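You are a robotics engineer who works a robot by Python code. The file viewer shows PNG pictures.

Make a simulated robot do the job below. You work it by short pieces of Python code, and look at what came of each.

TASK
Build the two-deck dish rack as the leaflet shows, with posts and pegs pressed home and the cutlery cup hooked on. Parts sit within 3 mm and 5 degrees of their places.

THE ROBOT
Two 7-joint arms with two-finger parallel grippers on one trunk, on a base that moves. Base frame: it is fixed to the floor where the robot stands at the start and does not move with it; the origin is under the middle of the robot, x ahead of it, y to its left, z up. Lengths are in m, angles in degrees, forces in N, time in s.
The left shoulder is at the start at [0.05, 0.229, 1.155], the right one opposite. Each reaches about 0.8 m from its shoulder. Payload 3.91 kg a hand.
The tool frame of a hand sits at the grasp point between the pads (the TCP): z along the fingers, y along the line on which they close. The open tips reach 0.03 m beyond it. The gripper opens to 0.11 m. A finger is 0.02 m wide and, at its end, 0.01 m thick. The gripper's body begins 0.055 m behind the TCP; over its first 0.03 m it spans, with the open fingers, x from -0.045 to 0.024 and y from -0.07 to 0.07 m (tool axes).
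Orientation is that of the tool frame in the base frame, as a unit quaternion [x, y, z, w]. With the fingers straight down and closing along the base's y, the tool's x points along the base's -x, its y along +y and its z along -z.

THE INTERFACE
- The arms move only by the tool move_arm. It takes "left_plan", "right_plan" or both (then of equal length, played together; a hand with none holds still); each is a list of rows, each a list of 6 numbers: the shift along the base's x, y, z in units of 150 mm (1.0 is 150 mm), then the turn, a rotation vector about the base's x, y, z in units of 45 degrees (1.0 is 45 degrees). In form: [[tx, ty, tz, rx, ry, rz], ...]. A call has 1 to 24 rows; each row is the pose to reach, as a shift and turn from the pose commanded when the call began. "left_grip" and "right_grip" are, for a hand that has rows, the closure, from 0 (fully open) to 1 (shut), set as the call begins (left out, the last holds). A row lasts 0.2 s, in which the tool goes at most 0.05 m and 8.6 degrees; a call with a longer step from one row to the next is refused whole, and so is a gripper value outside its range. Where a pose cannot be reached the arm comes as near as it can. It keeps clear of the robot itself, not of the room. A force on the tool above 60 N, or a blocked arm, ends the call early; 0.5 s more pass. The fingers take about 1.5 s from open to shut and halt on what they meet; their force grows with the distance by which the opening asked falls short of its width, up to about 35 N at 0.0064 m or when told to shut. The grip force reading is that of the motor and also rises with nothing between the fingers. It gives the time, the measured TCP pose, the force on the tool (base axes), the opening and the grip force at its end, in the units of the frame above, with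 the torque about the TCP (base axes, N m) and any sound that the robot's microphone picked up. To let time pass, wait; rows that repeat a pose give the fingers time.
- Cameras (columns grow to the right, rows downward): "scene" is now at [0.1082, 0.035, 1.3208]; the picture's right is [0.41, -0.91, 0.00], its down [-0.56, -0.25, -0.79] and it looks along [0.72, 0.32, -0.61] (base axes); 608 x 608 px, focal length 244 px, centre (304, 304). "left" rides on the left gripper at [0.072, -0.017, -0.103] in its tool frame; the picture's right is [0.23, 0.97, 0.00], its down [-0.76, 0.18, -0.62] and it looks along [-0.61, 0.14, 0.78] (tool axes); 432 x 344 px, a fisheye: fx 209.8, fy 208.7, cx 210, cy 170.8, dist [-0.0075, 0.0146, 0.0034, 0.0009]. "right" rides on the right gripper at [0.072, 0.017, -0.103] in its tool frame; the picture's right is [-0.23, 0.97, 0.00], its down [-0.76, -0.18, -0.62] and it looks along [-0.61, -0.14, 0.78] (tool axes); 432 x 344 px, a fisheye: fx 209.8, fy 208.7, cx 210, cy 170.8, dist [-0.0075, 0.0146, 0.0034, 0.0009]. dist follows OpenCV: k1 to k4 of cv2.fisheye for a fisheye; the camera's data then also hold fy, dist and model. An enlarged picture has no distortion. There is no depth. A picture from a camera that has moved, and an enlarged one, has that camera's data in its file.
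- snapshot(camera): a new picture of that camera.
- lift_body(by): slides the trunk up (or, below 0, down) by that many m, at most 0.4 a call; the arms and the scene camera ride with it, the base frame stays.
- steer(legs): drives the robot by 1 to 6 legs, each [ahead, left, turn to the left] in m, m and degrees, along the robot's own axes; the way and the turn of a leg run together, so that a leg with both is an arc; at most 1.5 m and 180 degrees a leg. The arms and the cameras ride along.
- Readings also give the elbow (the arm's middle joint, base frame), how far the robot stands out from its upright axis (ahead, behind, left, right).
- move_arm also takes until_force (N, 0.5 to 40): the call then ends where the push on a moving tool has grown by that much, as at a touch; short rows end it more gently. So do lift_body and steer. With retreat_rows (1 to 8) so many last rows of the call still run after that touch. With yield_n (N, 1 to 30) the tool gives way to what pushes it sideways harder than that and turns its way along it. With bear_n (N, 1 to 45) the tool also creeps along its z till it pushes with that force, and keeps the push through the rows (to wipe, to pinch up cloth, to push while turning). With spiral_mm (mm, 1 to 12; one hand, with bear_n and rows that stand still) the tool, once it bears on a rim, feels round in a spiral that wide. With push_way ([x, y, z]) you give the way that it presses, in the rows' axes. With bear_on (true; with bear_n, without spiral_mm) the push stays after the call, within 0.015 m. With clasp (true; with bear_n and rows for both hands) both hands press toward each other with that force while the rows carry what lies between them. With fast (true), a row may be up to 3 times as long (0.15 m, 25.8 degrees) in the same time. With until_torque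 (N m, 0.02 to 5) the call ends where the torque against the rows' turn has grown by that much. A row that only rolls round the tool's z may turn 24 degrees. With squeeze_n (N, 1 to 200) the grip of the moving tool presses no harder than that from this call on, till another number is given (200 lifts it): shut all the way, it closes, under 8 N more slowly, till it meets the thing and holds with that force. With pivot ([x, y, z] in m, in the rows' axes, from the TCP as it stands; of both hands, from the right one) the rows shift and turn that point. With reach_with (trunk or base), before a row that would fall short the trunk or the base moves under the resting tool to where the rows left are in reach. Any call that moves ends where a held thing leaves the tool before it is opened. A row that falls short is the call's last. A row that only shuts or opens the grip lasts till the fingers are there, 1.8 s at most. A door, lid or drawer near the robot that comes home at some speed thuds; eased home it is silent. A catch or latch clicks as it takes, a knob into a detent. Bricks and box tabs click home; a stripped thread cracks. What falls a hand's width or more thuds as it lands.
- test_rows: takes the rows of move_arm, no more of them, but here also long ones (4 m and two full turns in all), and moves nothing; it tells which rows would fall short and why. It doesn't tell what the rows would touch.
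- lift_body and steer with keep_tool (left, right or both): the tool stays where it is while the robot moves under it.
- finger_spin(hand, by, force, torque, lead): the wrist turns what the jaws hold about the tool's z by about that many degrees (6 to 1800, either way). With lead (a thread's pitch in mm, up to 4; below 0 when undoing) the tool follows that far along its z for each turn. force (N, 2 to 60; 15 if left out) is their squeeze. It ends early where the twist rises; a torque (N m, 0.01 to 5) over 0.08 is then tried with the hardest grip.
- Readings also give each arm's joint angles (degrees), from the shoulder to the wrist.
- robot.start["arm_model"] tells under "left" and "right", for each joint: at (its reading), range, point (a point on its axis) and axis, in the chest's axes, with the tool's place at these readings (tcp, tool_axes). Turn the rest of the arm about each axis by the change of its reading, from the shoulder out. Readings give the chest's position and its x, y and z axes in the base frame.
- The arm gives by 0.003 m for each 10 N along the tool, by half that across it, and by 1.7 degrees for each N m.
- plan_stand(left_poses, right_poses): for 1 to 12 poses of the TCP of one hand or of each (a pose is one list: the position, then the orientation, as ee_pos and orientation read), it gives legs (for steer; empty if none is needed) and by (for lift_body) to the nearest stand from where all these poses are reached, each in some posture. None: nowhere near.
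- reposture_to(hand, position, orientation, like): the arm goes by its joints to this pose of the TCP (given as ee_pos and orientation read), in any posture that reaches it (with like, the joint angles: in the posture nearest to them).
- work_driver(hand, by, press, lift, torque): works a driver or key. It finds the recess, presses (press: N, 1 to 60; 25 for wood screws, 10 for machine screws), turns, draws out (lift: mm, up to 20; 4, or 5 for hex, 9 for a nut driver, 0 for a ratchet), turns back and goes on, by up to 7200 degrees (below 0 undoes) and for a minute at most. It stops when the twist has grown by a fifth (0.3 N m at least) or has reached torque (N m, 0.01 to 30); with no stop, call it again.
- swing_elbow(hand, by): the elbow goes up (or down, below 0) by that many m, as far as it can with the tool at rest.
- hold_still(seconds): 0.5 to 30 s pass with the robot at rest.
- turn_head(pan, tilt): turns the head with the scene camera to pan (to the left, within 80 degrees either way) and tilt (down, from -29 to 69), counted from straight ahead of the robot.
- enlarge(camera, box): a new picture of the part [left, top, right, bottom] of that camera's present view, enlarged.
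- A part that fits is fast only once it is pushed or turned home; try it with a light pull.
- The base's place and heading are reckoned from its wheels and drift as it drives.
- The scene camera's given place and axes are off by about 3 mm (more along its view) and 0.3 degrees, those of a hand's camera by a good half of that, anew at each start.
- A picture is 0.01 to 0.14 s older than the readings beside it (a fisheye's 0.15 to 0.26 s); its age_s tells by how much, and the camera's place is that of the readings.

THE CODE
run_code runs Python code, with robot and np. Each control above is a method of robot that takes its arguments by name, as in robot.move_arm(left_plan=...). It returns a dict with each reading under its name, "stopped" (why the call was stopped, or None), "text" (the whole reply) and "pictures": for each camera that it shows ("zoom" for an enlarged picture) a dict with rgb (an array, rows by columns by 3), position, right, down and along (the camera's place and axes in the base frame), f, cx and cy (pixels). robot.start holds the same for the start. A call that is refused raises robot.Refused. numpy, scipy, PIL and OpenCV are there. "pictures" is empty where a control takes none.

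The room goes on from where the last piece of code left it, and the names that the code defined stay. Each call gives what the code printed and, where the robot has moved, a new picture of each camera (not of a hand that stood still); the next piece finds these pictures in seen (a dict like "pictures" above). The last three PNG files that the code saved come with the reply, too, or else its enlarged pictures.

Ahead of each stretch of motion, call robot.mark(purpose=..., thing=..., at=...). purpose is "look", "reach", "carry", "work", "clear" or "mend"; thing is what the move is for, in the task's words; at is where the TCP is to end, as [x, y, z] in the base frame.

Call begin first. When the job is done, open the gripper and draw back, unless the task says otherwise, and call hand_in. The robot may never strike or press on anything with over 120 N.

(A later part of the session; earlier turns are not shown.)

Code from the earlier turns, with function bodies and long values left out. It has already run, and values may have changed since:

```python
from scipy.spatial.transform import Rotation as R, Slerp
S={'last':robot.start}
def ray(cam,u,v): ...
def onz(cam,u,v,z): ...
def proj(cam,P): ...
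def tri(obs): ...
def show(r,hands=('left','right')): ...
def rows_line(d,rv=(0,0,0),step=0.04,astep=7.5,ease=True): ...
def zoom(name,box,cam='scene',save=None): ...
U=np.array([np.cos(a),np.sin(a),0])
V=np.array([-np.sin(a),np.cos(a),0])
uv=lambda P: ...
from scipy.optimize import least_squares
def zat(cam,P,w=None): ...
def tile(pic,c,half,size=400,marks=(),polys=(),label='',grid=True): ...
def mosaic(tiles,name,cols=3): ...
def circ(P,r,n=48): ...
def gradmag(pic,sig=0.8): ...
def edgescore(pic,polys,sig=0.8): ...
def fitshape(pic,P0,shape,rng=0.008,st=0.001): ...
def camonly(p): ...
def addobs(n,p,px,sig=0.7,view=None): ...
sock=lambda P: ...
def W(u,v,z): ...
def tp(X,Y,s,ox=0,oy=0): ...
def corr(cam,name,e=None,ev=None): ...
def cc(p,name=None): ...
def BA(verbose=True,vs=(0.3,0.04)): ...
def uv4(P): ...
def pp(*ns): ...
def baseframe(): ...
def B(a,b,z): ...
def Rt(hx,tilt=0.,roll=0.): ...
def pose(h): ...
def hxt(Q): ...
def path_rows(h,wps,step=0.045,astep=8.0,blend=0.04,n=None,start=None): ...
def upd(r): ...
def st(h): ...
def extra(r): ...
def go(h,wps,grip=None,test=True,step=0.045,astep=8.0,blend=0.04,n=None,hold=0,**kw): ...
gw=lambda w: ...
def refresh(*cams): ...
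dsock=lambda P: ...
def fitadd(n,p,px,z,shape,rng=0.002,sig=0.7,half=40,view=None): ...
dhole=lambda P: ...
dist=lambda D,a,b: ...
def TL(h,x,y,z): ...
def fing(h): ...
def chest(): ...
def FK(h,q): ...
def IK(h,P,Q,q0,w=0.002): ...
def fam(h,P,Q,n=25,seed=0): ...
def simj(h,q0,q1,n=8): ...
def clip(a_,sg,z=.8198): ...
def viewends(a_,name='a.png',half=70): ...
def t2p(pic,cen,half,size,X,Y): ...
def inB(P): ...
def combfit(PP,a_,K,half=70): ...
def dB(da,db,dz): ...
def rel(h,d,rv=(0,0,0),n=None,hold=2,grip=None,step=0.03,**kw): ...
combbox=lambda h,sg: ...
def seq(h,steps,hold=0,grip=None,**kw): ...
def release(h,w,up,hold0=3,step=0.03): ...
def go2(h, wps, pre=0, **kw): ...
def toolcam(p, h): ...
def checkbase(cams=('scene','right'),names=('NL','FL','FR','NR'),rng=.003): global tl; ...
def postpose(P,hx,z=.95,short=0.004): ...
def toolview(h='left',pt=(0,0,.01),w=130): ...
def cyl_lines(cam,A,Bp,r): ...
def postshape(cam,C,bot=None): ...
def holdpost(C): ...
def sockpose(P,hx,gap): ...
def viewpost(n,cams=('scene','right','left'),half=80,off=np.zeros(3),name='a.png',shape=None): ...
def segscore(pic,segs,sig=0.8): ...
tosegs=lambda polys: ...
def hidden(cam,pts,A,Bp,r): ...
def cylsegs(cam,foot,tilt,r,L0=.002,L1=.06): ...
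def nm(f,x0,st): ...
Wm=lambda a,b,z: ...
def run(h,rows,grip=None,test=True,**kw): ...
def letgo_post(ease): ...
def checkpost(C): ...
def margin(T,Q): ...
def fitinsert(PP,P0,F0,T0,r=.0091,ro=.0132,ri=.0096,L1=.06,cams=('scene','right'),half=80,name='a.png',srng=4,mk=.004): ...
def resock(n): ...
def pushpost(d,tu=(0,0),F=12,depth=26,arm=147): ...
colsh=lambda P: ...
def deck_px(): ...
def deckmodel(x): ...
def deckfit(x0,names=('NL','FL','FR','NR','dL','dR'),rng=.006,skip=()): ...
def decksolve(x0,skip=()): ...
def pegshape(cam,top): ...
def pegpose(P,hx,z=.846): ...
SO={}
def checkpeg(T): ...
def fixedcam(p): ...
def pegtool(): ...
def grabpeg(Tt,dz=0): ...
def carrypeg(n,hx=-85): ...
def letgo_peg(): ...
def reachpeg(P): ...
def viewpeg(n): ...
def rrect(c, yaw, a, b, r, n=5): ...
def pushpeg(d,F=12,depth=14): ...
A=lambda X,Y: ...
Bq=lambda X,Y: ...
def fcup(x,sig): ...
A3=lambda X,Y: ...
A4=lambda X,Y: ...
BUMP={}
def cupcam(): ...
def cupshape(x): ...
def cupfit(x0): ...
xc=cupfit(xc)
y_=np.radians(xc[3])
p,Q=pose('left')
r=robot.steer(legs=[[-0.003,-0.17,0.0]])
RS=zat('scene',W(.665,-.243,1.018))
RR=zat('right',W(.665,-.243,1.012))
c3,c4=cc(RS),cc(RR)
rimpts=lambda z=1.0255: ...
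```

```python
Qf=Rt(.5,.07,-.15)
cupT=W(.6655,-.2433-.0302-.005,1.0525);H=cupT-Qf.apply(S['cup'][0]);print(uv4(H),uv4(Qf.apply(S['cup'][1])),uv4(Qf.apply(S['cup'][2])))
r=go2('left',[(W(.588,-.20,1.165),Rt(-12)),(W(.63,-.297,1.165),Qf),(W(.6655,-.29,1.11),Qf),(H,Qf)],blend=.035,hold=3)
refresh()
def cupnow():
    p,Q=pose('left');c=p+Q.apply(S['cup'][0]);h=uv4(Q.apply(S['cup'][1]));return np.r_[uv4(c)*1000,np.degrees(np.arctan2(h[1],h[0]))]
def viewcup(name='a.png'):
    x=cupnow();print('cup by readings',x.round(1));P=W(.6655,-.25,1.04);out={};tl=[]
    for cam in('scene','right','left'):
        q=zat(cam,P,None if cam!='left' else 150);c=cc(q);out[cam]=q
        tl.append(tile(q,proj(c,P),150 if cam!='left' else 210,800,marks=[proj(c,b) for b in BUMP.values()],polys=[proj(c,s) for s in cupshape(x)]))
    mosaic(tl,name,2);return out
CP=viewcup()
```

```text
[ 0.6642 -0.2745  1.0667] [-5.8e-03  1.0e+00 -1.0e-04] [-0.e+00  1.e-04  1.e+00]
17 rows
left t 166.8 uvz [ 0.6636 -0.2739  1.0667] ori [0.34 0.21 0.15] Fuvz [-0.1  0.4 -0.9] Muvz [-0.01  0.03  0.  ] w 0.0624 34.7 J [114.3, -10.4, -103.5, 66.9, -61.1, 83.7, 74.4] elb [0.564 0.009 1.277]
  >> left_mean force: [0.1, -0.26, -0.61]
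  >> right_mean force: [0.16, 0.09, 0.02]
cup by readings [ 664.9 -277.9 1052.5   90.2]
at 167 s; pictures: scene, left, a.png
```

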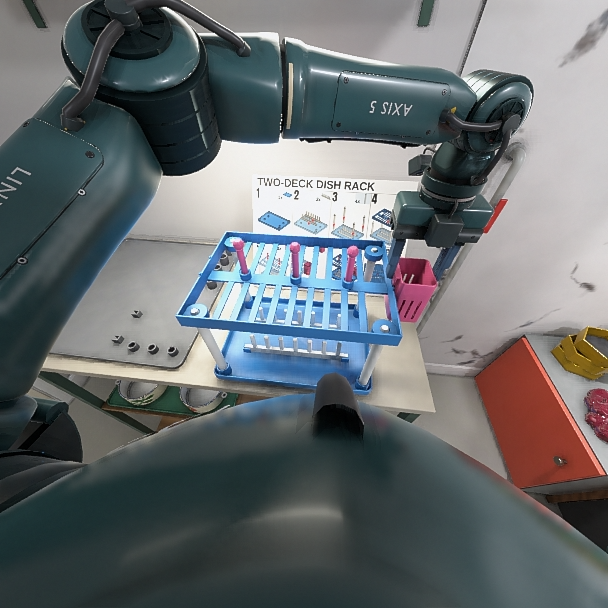

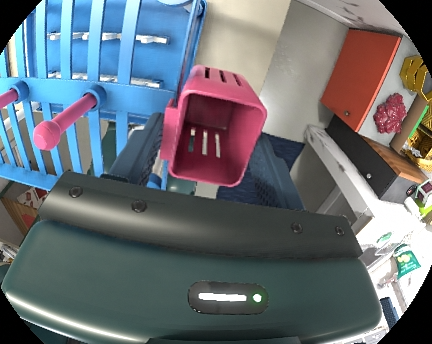

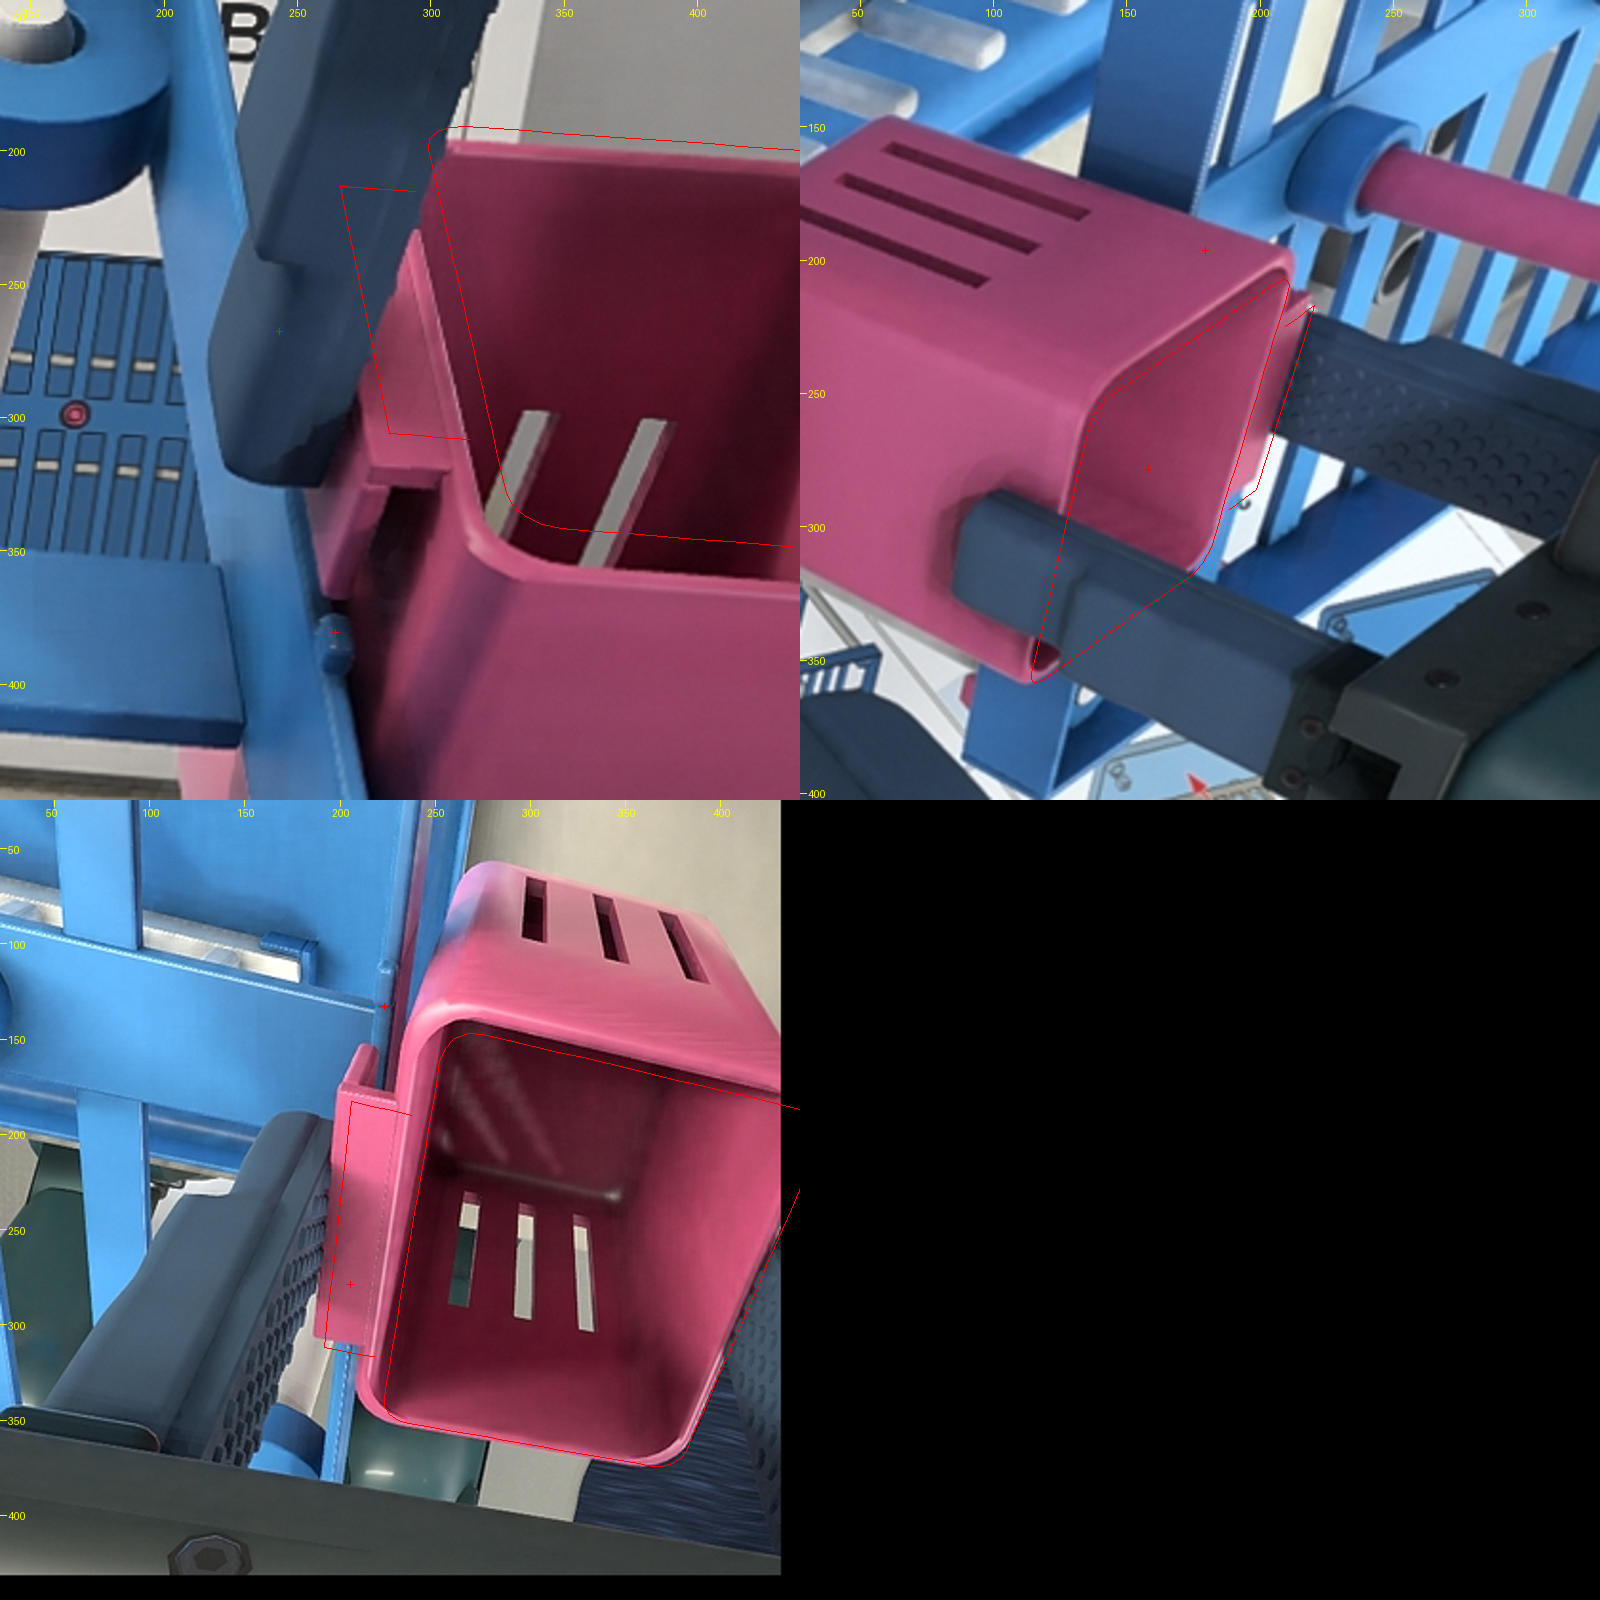

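```python
P_=W(.6655,-.25,1.04);cs3={k:cc(q) for k,q in CP.items()}
T3=lambda k,X,Y:t2p(CP[k],proj(cs3[k],P_),150 if k!='left' else 210,800,X,Y)
# close crops for exact corner picking
ZB=zat('left',BUMP['far']+W(-.003,0,0),70);ZP=zat('left',W(.765,-.2237,1.0165),70);ZS2=zat('left',SO['dR'],90);ZN=zat('left',W(.635,-.245,1.035),70)
tl=[]
for q,P,m in[(ZB,BUMP['far']+W(-.003,0,0),list(BUMP.values())),(ZP,W(.765,-.2237,1.0165),[W(.7655,-.2237,1.0165)]),(ZS2,SO['dR'],[SO['dR']]),(ZN,W(.635,-.245,1.035),list(BUMP.values()))]:
    c=cc(q);tl.append(tile(q,(216,216),216,600,marks=[proj(c,x) for x in m],polys=[proj(c,rimpts()),proj(c,circ(SO['dR'],.0106))]))
q=CP['scene'];tl.append(tile(q,(285,340),75,600,marks=[proj(cs3['scene'],b) for b in BUMP.values()]))
q=CP['right'];tl.append(tile(q,(215,200),75,600,polys=[proj(cs3['right'],circ(SO['dR'],.0106))]))
mosaic(tl,'a.png',3)
```

```text
at 167 s; pictures: a.png
```

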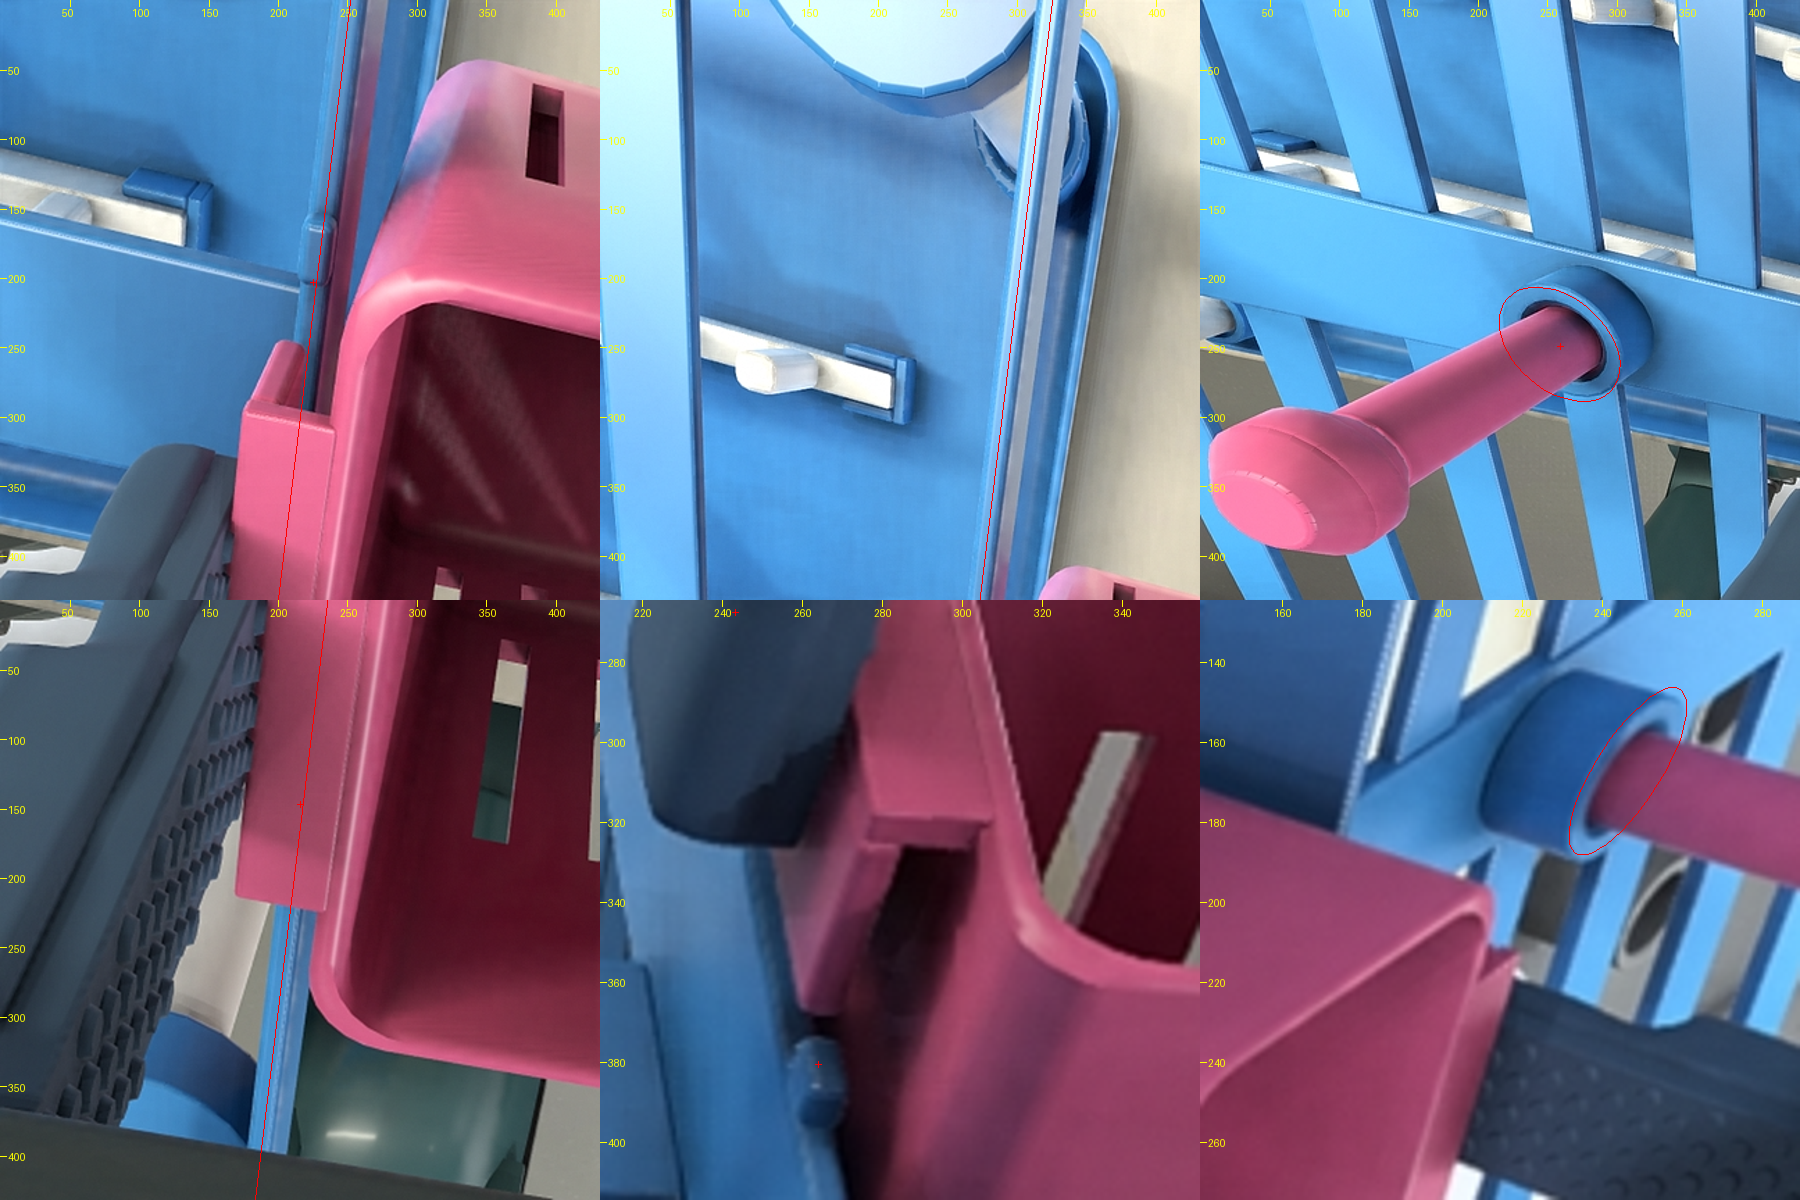

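```python
L6=lambda q,X,Y:t2p(q,(216,216),216,600,X,Y);S6=lambda X,Y:t2p(CP['scene'],(285,340),75,600,X,Y);R6=lambda X,Y:t2p(CP['right'],(215,200),75,600,X,Y)
ob=[('scene',CP['scene'],'no',S6(871,814),.7),('scene',CP['scene'],'ni',S6(991,822),1),('scene',CP['scene'],'ln',S6(822,1013),1),('scene',CP['scene'],'bn',S6(816,1060),1),
('left',ZB,'fo',L6(ZB,247,413),2),('left',ZB,'fi',L6(ZB,335,430),2),('left',ZB,'lf',L6(ZB,289,343),3),('left',ZB,'bf',L6(ZB,317,252),3),('left',ZN,'no',L6(ZN,236,897),2),('left',ZN,'ni',L6(ZN,325,910),2),
('right',CP['right'],'no',R6(1518,958),1.2),('right',CP['right'],'so',proj(cs3['right'],SO['dR'])+[-.7,0],.7),('left',ZS2,'so',proj(cc(ZS2),SO['dR'])+[4,-2],2)]
lines=[(ZN,L6(ZN,264,1150)),(ZN,L6(ZN,288,930)),(ZB,L6(ZB,341,30)),(ZP,L6(ZP,1050,20))]
def model(x):
    c=W(*x[:3]/1000);y=np.radians(x[3]);h=W(np.cos(y),np.sin(y),0);s=W(np.sin(y),-np.cos(y),0);w=x[5]/2000
    D=dict(no=c+h*.0353-s*w,ni=c+h*.0275-s*w,fo=c+h*.0353+s*w,fi=c+h*.0275+s*w,ln=c+h*.0341-s*w-[0,0,x[4]/1000],lf=c+h*.0341+s*w-[0,0,x[4]/1000])
    db=Wm(*x[15:18]);D.update(bn=BUMP['near']+db,bf=BUMP['far']+db,so=SO['dR']+db);return D
def f(x):
    D=model(x);out=[];off=dict(scene=x[6:9],left=x[9:12],right=x[12:15])
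    def cam(k,q): c=cc(q);c['position']=c['position']+Wm(*off[k]);return c
    for k,q,n,px,sg in ob: out+=list((proj(cam(k,q),D[n])-px)/sg)
    m=(D['bn']+D['bf'])/2
    for q,px in lines:
        P=uv4(onz(cam('left',q),*px,m[2]-.003));mm=uv4(m);out.append((P[1]-mm[1]-(P[0]-mm[0])*np.radians(x[18]))/.0003)
    return np.r_[out,(x[4]-18.5)/1,(x[5]-40)/.6,x[6:9]/1,x[9:12]/2,x[12:15]/1.5,x[15:18]/1,(x[18]-.5)/.3]
o=least_squares(f,np.r_[665,-277,1049,90.3,18.5,40,np.zeros(12),.5]);x=o.x;print(x.round(2),np.abs(o.fun).max().round(1))
D=model(x);m=uv4((D['bn']+D['bf'])/2)*1000
print('along rim',round(x[0]-m[0],2),'slot centre - rim centre',round(x[1]+30.2-m[1],2),'lip bottom over rim',round(x[2]-x[4]-(m[2]-3),2),'yaw',round(x[3]-90-x[18],2))
```

```text
[ 6.63310e+02 -2.76480e+02  1.05008e+03  9.04200e+01  1.80000e+01
  4.01000e+01 -1.50000e-01  4.00000e-02  1.00000e-01 -7.70000e-01
 -5.60000e-01  1.73000e+00 -4.00000e-02  4.00000e-01 -3.50000e-01
  3.60000e-01 -8.00000e-02 -3.80000e-01  5.90000e-01] 2.6
along rim -2.59 slot centre - rim centre -2.98 lip bottom over rim 6.78 yaw -0.17
at 167 s; pictures: none, as the robot has not moved
```

```python
z0=pose('left')[0][2]
robot.mark(purpose='carry',thing='cutlery cup',at=list(pose('left')[0]+Wm(2.6,3,-22)))
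r=seq('left',[(Wm(2.6,2.9,-z),(0,0,.15)) for z in(.5,2.5,5,8,11,14,17,19.5,21.5,23.5,25.5,27.5)],until_force=2.5)
print('down',(z0-pose('left')[0][2])*1000)
refresh()
ZB=zat('left',BUMP['far']+W(-.003,0,0),70);ZN=zat('left',W(.640,-.245,1.03),70);q=zat('scene',W(.655,-.245,1.025))
mosaic([tile(ZB,(216,216),216,600),tile(ZN,(216,216),216,600),tile(q,proj(cc(q),W(.655,-.245,1.025)),90,600)],'a.png',3)
```

```text
left t 168.5 uvz [ 0.6663 -0.2713  1.06  ] ori [0.34 0.21 0.15] Fuvz [ 0.   0.4 -0.3] Muvz [ 0.03 -0.   -0.01] w 0.0624 35.6 J [113.5, -10.4, -104.0, 66.6, -61.5, 83.2, 73.9] elb [0.565 0.011 1.274]
  >> stopped in row 6 (left hand): the force on the tool changed by as much as was asked; the commanded pose now lies on the row's line, as far along as the tool got
down 6.699999999999928
at 168 s; pictures: scene, left, a.png
```

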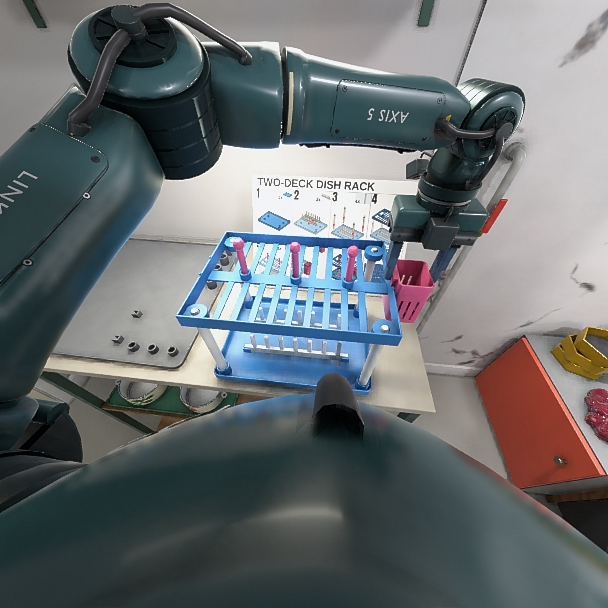

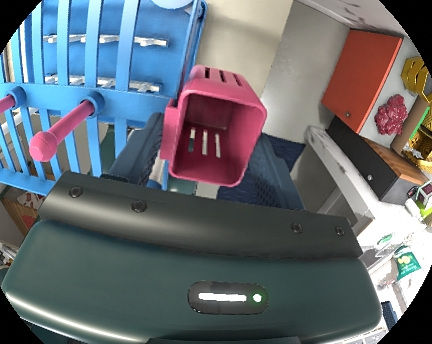

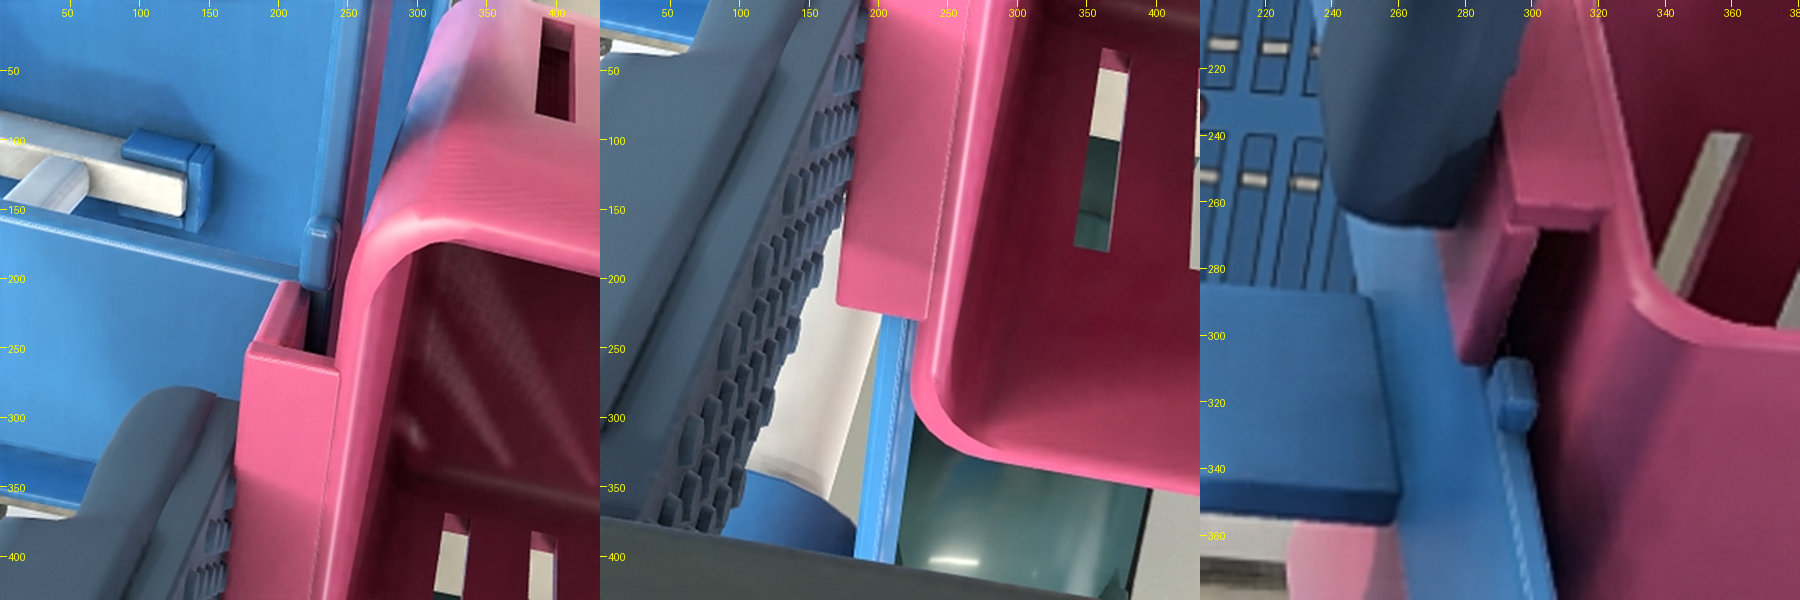

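```python
cen=proj(cc(q),W(.655,-.245,1.025));S6=lambda X,Y:t2p(q,cen,90,600,X,Y)
ob=[('scene',q,'no',S6(1510,205),.7),('scene',q,'ni',S6(1609,210),1),('scene',q,'ln',S6(1475,364),1),('scene',q,'bn',S6(1515,380),1),
('left',ZB,'fo',L6(ZB,247,354),2),('left',ZB,'fi',L6(ZB,339,373),2),('left',ZB,'lf',L6(ZB,294,283),3),('left',ZB,'bf',L6(ZB,319,261),3),('left',ZN,'no',L6(ZN,836,302),2),('left',ZN,'ni',L6(ZN,926,320),2)]
lines=[(ZN,L6(ZN,875,555)),(ZN,L6(ZN,897,330)),(ZB,L6(ZB,341,30))]
o=least_squares(f,np.r_[665,-274,1043,90.3,18.,40,np.zeros(12),.5]);x=o.x;print(x.round(2),np.abs(o.fun).max().round(1))
D=model(x);m=uv4((D['bn']+D['bf'])/2)*1000
print('along rim',round(x[0]-m[0],2),'slot centre - rim centre',round(x[1]+30.2-m[1],2),'lip bottom over rim',round(x[2]-x[4]-(m[2]-3),2),'yaw',round(x[3]-90-x[18],2))
```

```text
[ 6.66490e+02 -2.75020e+02  1.04346e+03  9.04600e+01  1.76600e+01
  3.98800e+01 -7.00000e-02  5.00000e-02  1.00000e-02 -6.50000e-01
  3.60000e-01  5.50000e-01  0.00000e+00  0.00000e+00 -0.00000e+00
  2.40000e-01 -1.40000e-01 -1.50000e-01  1.07000e+00] 1.9
along rim 0.79 slot centre - rim centre -1.42 lip bottom over rim 0.2 yaw -0.61
at 168 s; pictures: none, as the robot has not moved
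```

```python
z0=pose('left')[0][2]
r=seq('left',[(Wm(-.5,1.5,-z),(0,0,.2)) for z in(-.6,1,3.5,6.5,9.5,12.5,14.5,16.5,18.5,20.5)],until_force=3)
print('down',(z0-pose('left')[0][2])*1000)
refresh()
ZB=zat('left',BUMP['far']+W(-.003,0,0),70);ZN=zat('left',W(.640,-.245,1.03),70);q=zat('scene',W(.655,-.245,1.025))
mosaic([tile(ZB,(216,216),216,600),tile(ZN,(216,216),216,600),tile(q,proj(cc(q),W(.655,-.245,1.025)),90,600)],'a.png',3)
```

```text
left t 170.9 uvz [ 0.667  -0.2706  1.0438] ori [0.92 0.21 0.15] Fuvz [-0.1 -0.2 -0.2] Muvz [-0.03  0.02  0.  ] w 0.0624 35.0 J [112.2, -10.0, -105.1, 68.1, -62.5, 81.5, 75.1] elb [0.569 0.014 1.267]
  >> stopped in row 10 (left hand): the force on the tool changed by as much as was asked; the commanded pose now lies on the row's line, as far along as the tool got
down 16.199999999999992
at 171 s; pictures: scene, left, a.png
```

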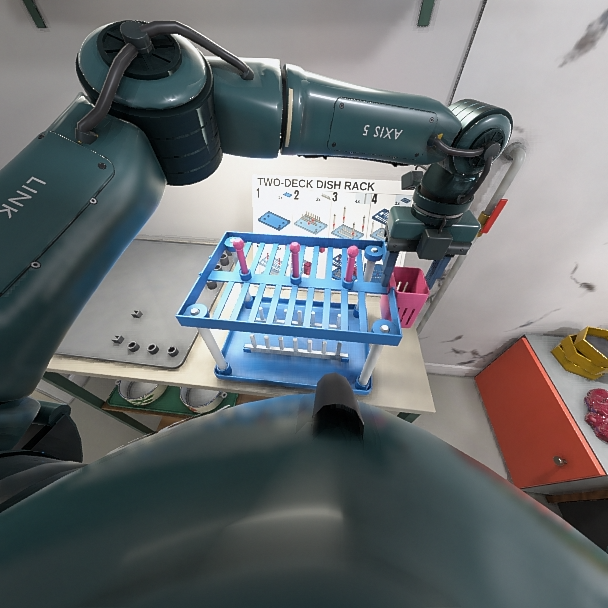

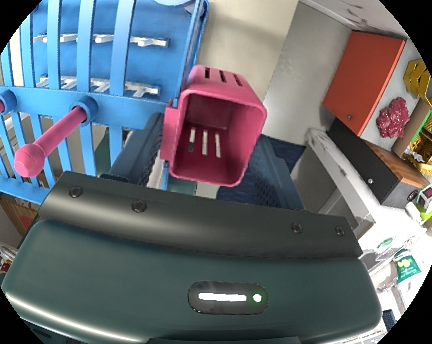

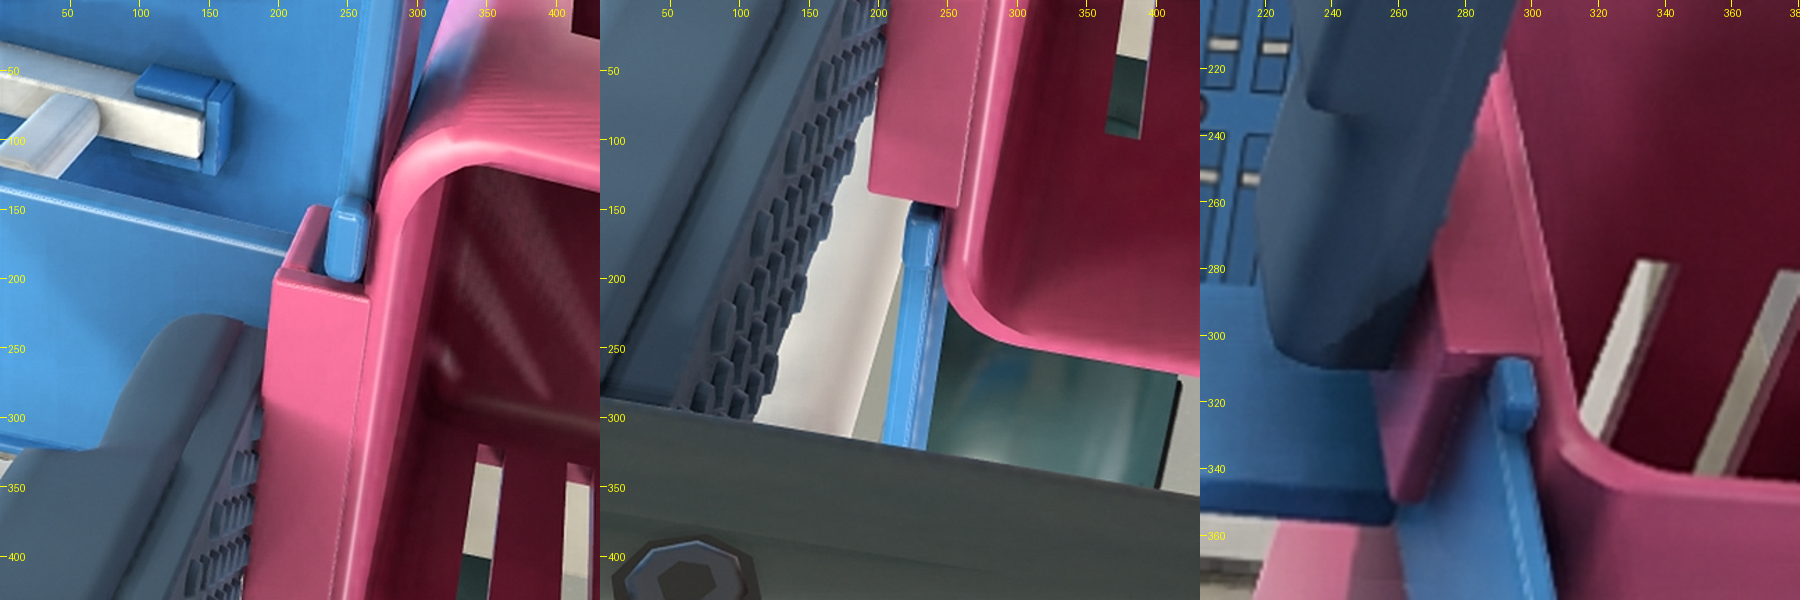

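```python
p,Q=pose('left')
robot.mark(purpose='clear',thing='cutlery cup',at=list(W(.54,.21,1.15)))
r=release('left',.082,[0,0,.05],hold0=4,step=.02)
p,Q=pose('left')
r=go2('left',[(p+[0,0,.06],None),(W(.58,-.12,1.16),Rt(-15)),(W(.54,.21,1.15),Rt(-40))],blend=.04,grip=0.0,hold=2)
refresh()
a1=zat('scene',W(.665,-.10,.97),290);a2=zat('scene',W(.665,-.26,1.0));a3=zat('right',W(.665,-.27,.99))
mosaic([tile(a1,(304,304),304,900,grid=False)],'a.png',1)
mosaic([tile(a2,(304,304),230,750),tile(a3,(216,216),216,750)],'b.png',2)
```

```text
left t 173.0 uvz [ 0.6686 -0.2718  1.0937] ori [0.92 0.21 0.15] Fuvz [-0.4 -0.4 -1.1] Muvz [ 0.01 -0.03  0.01] w 0.0824 0.0 J [116.1, -10.4, -101.8, 64.1, -59.9, 87.2, 73.1] elb [0.557 0.012 1.288]
16 rows
left t 176.4 uvz [0.5397 0.2093 1.1498] ori [-4.043e+01  2.000e-02  1.100e-01] Fuvz [ 0.4 -0.4 -0.1] Muvz [-0.01 -0.01  0.02] w 0.1101 0.0 J [134.2, 81.5, -99.3, 121.9, -64.7, 115.1, 6.3] elb [0.342 0.393 1.206]
  >> left_mean force: [0.01, 0.14, 0.19]
  >> right_mean force: [-0.22, -0.08, -0.34]
at 176 s; pictures: scene, left, a.png, b.png
```

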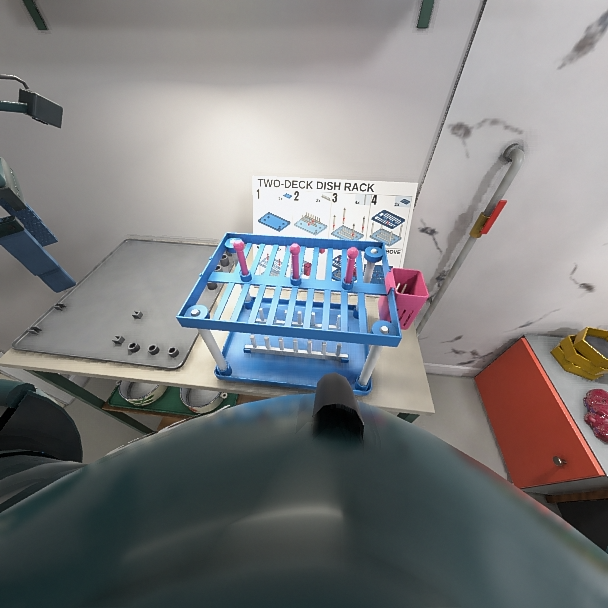

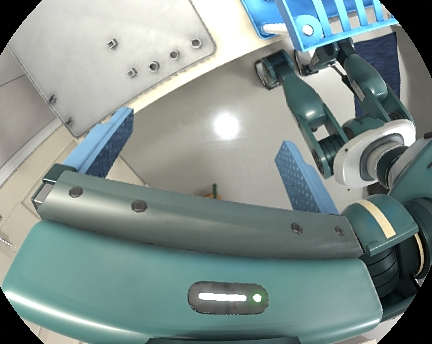

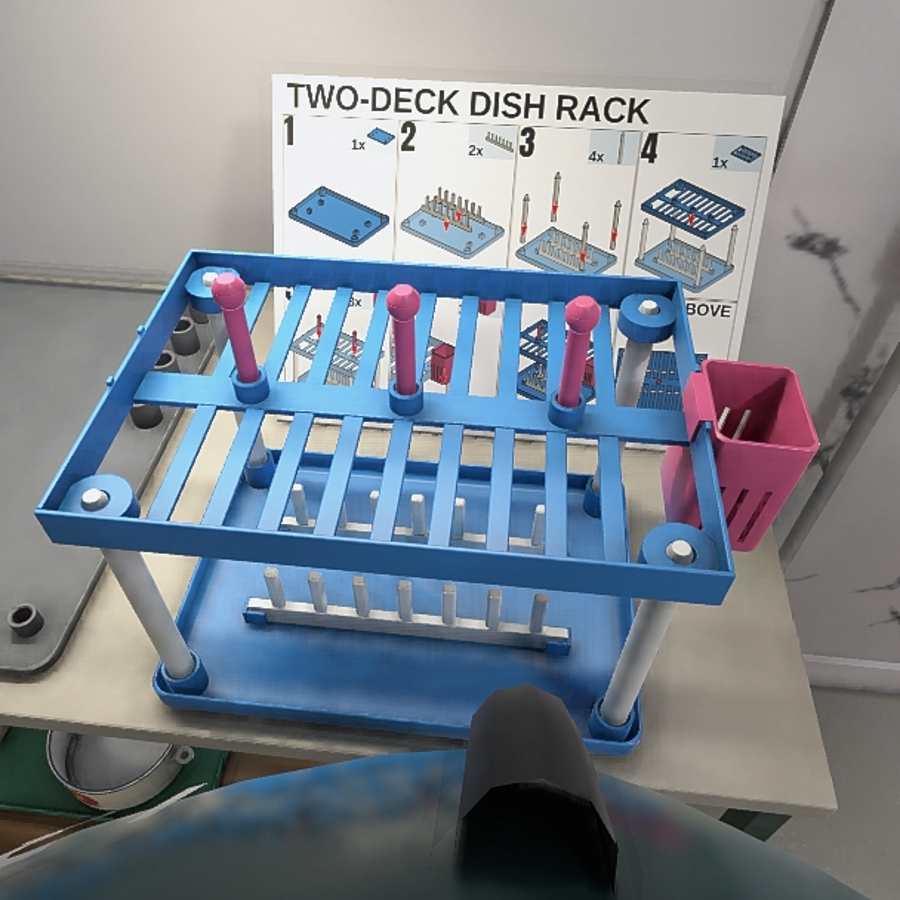

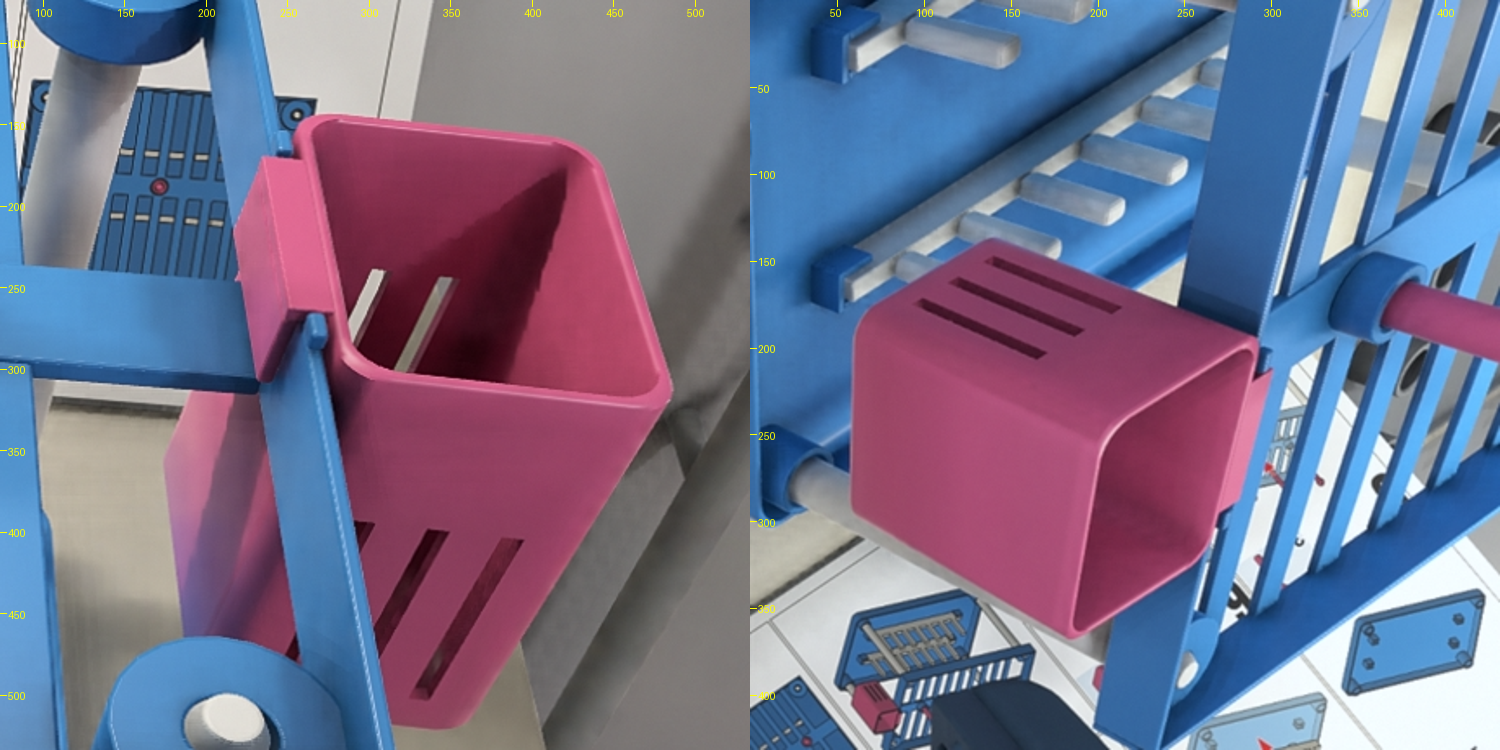

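```python
c2,c3=cc(a2),cc(a3)
def cup3(x):
    c=W(*x[:3]/1000);Rr=R.from_rotvec(np.radians(U*x[4]+V*x[5]));top=[c+Rr.apply(s-c) for s in cupshape(x[:4])]
    y=np.radians(x[3]);h=Rr.apply(W(np.cos(y),np.sin(y),0));s=Rr.apply(W(np.sin(y),-np.cos(y),0));dn=Rr.apply([0,0,-1.])
    return top,c,h,s,dn
def edges(x,cam):
    top,c,h,s,dn=cup3(x);out=[top[0]]
    cors=[(a,b) for a in(-1,1) for b in(-1,1)];ax=[c+h*a*.0205+s*b*.0272 for a,b in cors]
    n=np.cross(dn,c-cam['position']);sc_=[(A-cam['position'])@n/np.linalg.norm(A-cam['position']) for A in ax]
    for i,sg in((int(np.argmax(sc_)),1),(int(np.argmin(sc_)),-1)):
        A=ax[i];m=np.cross(dn,A-cam['position']);m/=np.linalg.norm(m);out.append(np.linspace(A+sg*m*.007+dn*.008,A+sg*m*.007+dn*.085,30))
    return out
ff=lambda x,sig:-np.mean([edgescore(c,edges(x,c),sig) for c in(c2,c3)])
best=min([nm(lambda x:ff(x,2.),[666,-274.5,1027,90.5,t,0],[1,1,1,1,1,1]) for t in(0,3,6)],key=lambda o:o.fun);x=nm(lambda x:ff(x,1.),best.x,[.4]*6).x;print('cup u,v,z,yaw,lean about u, about v',x.round(1))
mosaic([tile(a2,(304,304),230,700,polys=[proj(c2,e) for e in edges(x,c2)]),tile(a3,(216,216),216,700,polys=[proj(c3,e) for e in edges(x,c3)])],'a.png',2)
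tl=[];pegsh=lambda P:[circ(P,.0050),circ(P-[0,0,.007],.0093)]
for n in('dL','dM','dR'):
    T=SO[n]+[0,0,.064];ob=[]
    for cam in('scene','right'):
        q=zat(cam,T);c=cc(q);P,s=fitshape(c,T,pegsh,.004,.001);ob.append((c,*proj(c,P)));tl.append(tile(q,proj(c,P),55,250,polys=[proj(c,e) for e in pegsh(P)],grid=False,label=n))
    P,e=tri(ob);print(n,'top - socket mm',((uv4(P)-uv4(SO[n]))*1000).round(1),e)
for a_ in(-.04,.04):
    for b_ in(.113,-.113):
        P=W(.664+a_,-.0744+b_,.822)
        if b_<0 or a_<0:
            for cam in(('scene','right') if a_<0 else('right',)):
                q=zat(cam,P);tl.append(tile(q,proj(cc(q),P),50,250,grid=False,label='comb'))
        else:
            q=zat('right',P);tl.append(tile(q,proj(cc(q),P),50,250,grid=False,label='comb'))
mosaic(tl,'b.png',6)
```

```text
cup u,v,z,yaw,lean about u, about v [ 6.6650e+02 -2.7480e+02  1.0256e+03  9.1300e+01  2.7000e+00 -2.0000e-01]
dL top - socket mm [-0.9 -1.  66.5] [1.1, 1.1]
dM top - socket mm [ 1.2 -1.3 65.7] [0.9, 0.9]
dR top - socket mm [-2.4 -1.2 66.9] [2.0, 2.0]
at 176 s; pictures: a.png, b.png
```

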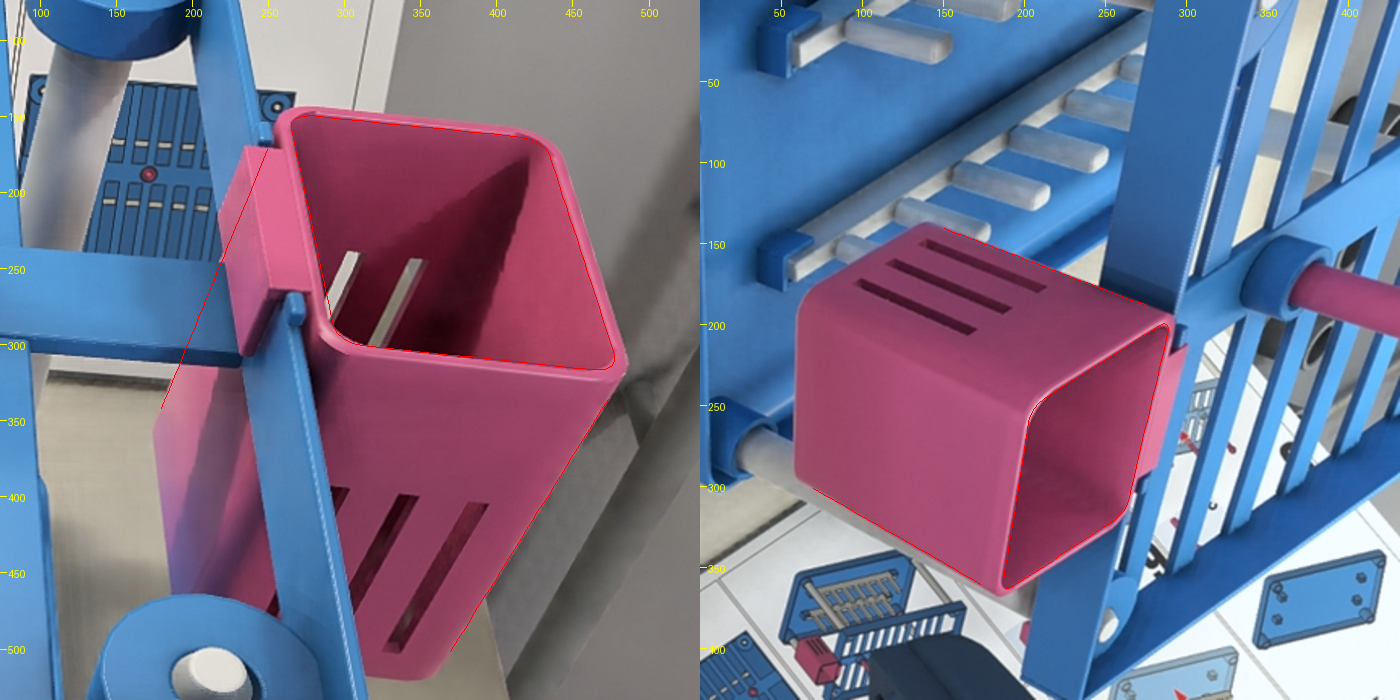

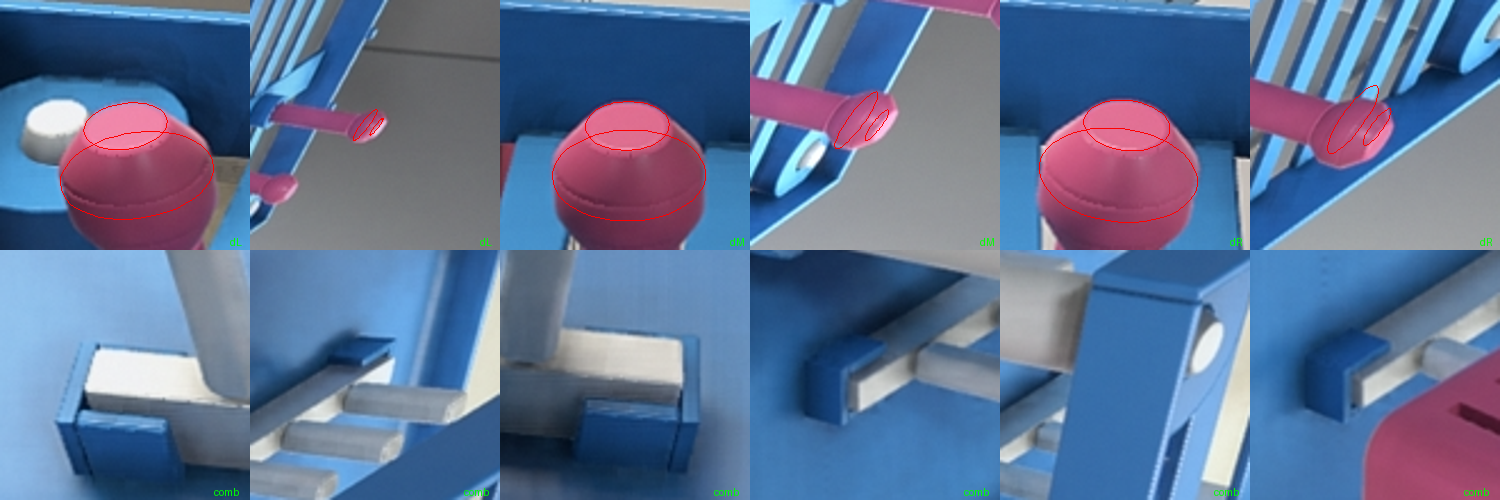

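Request:
hand_in()

```text
Handed in.
```

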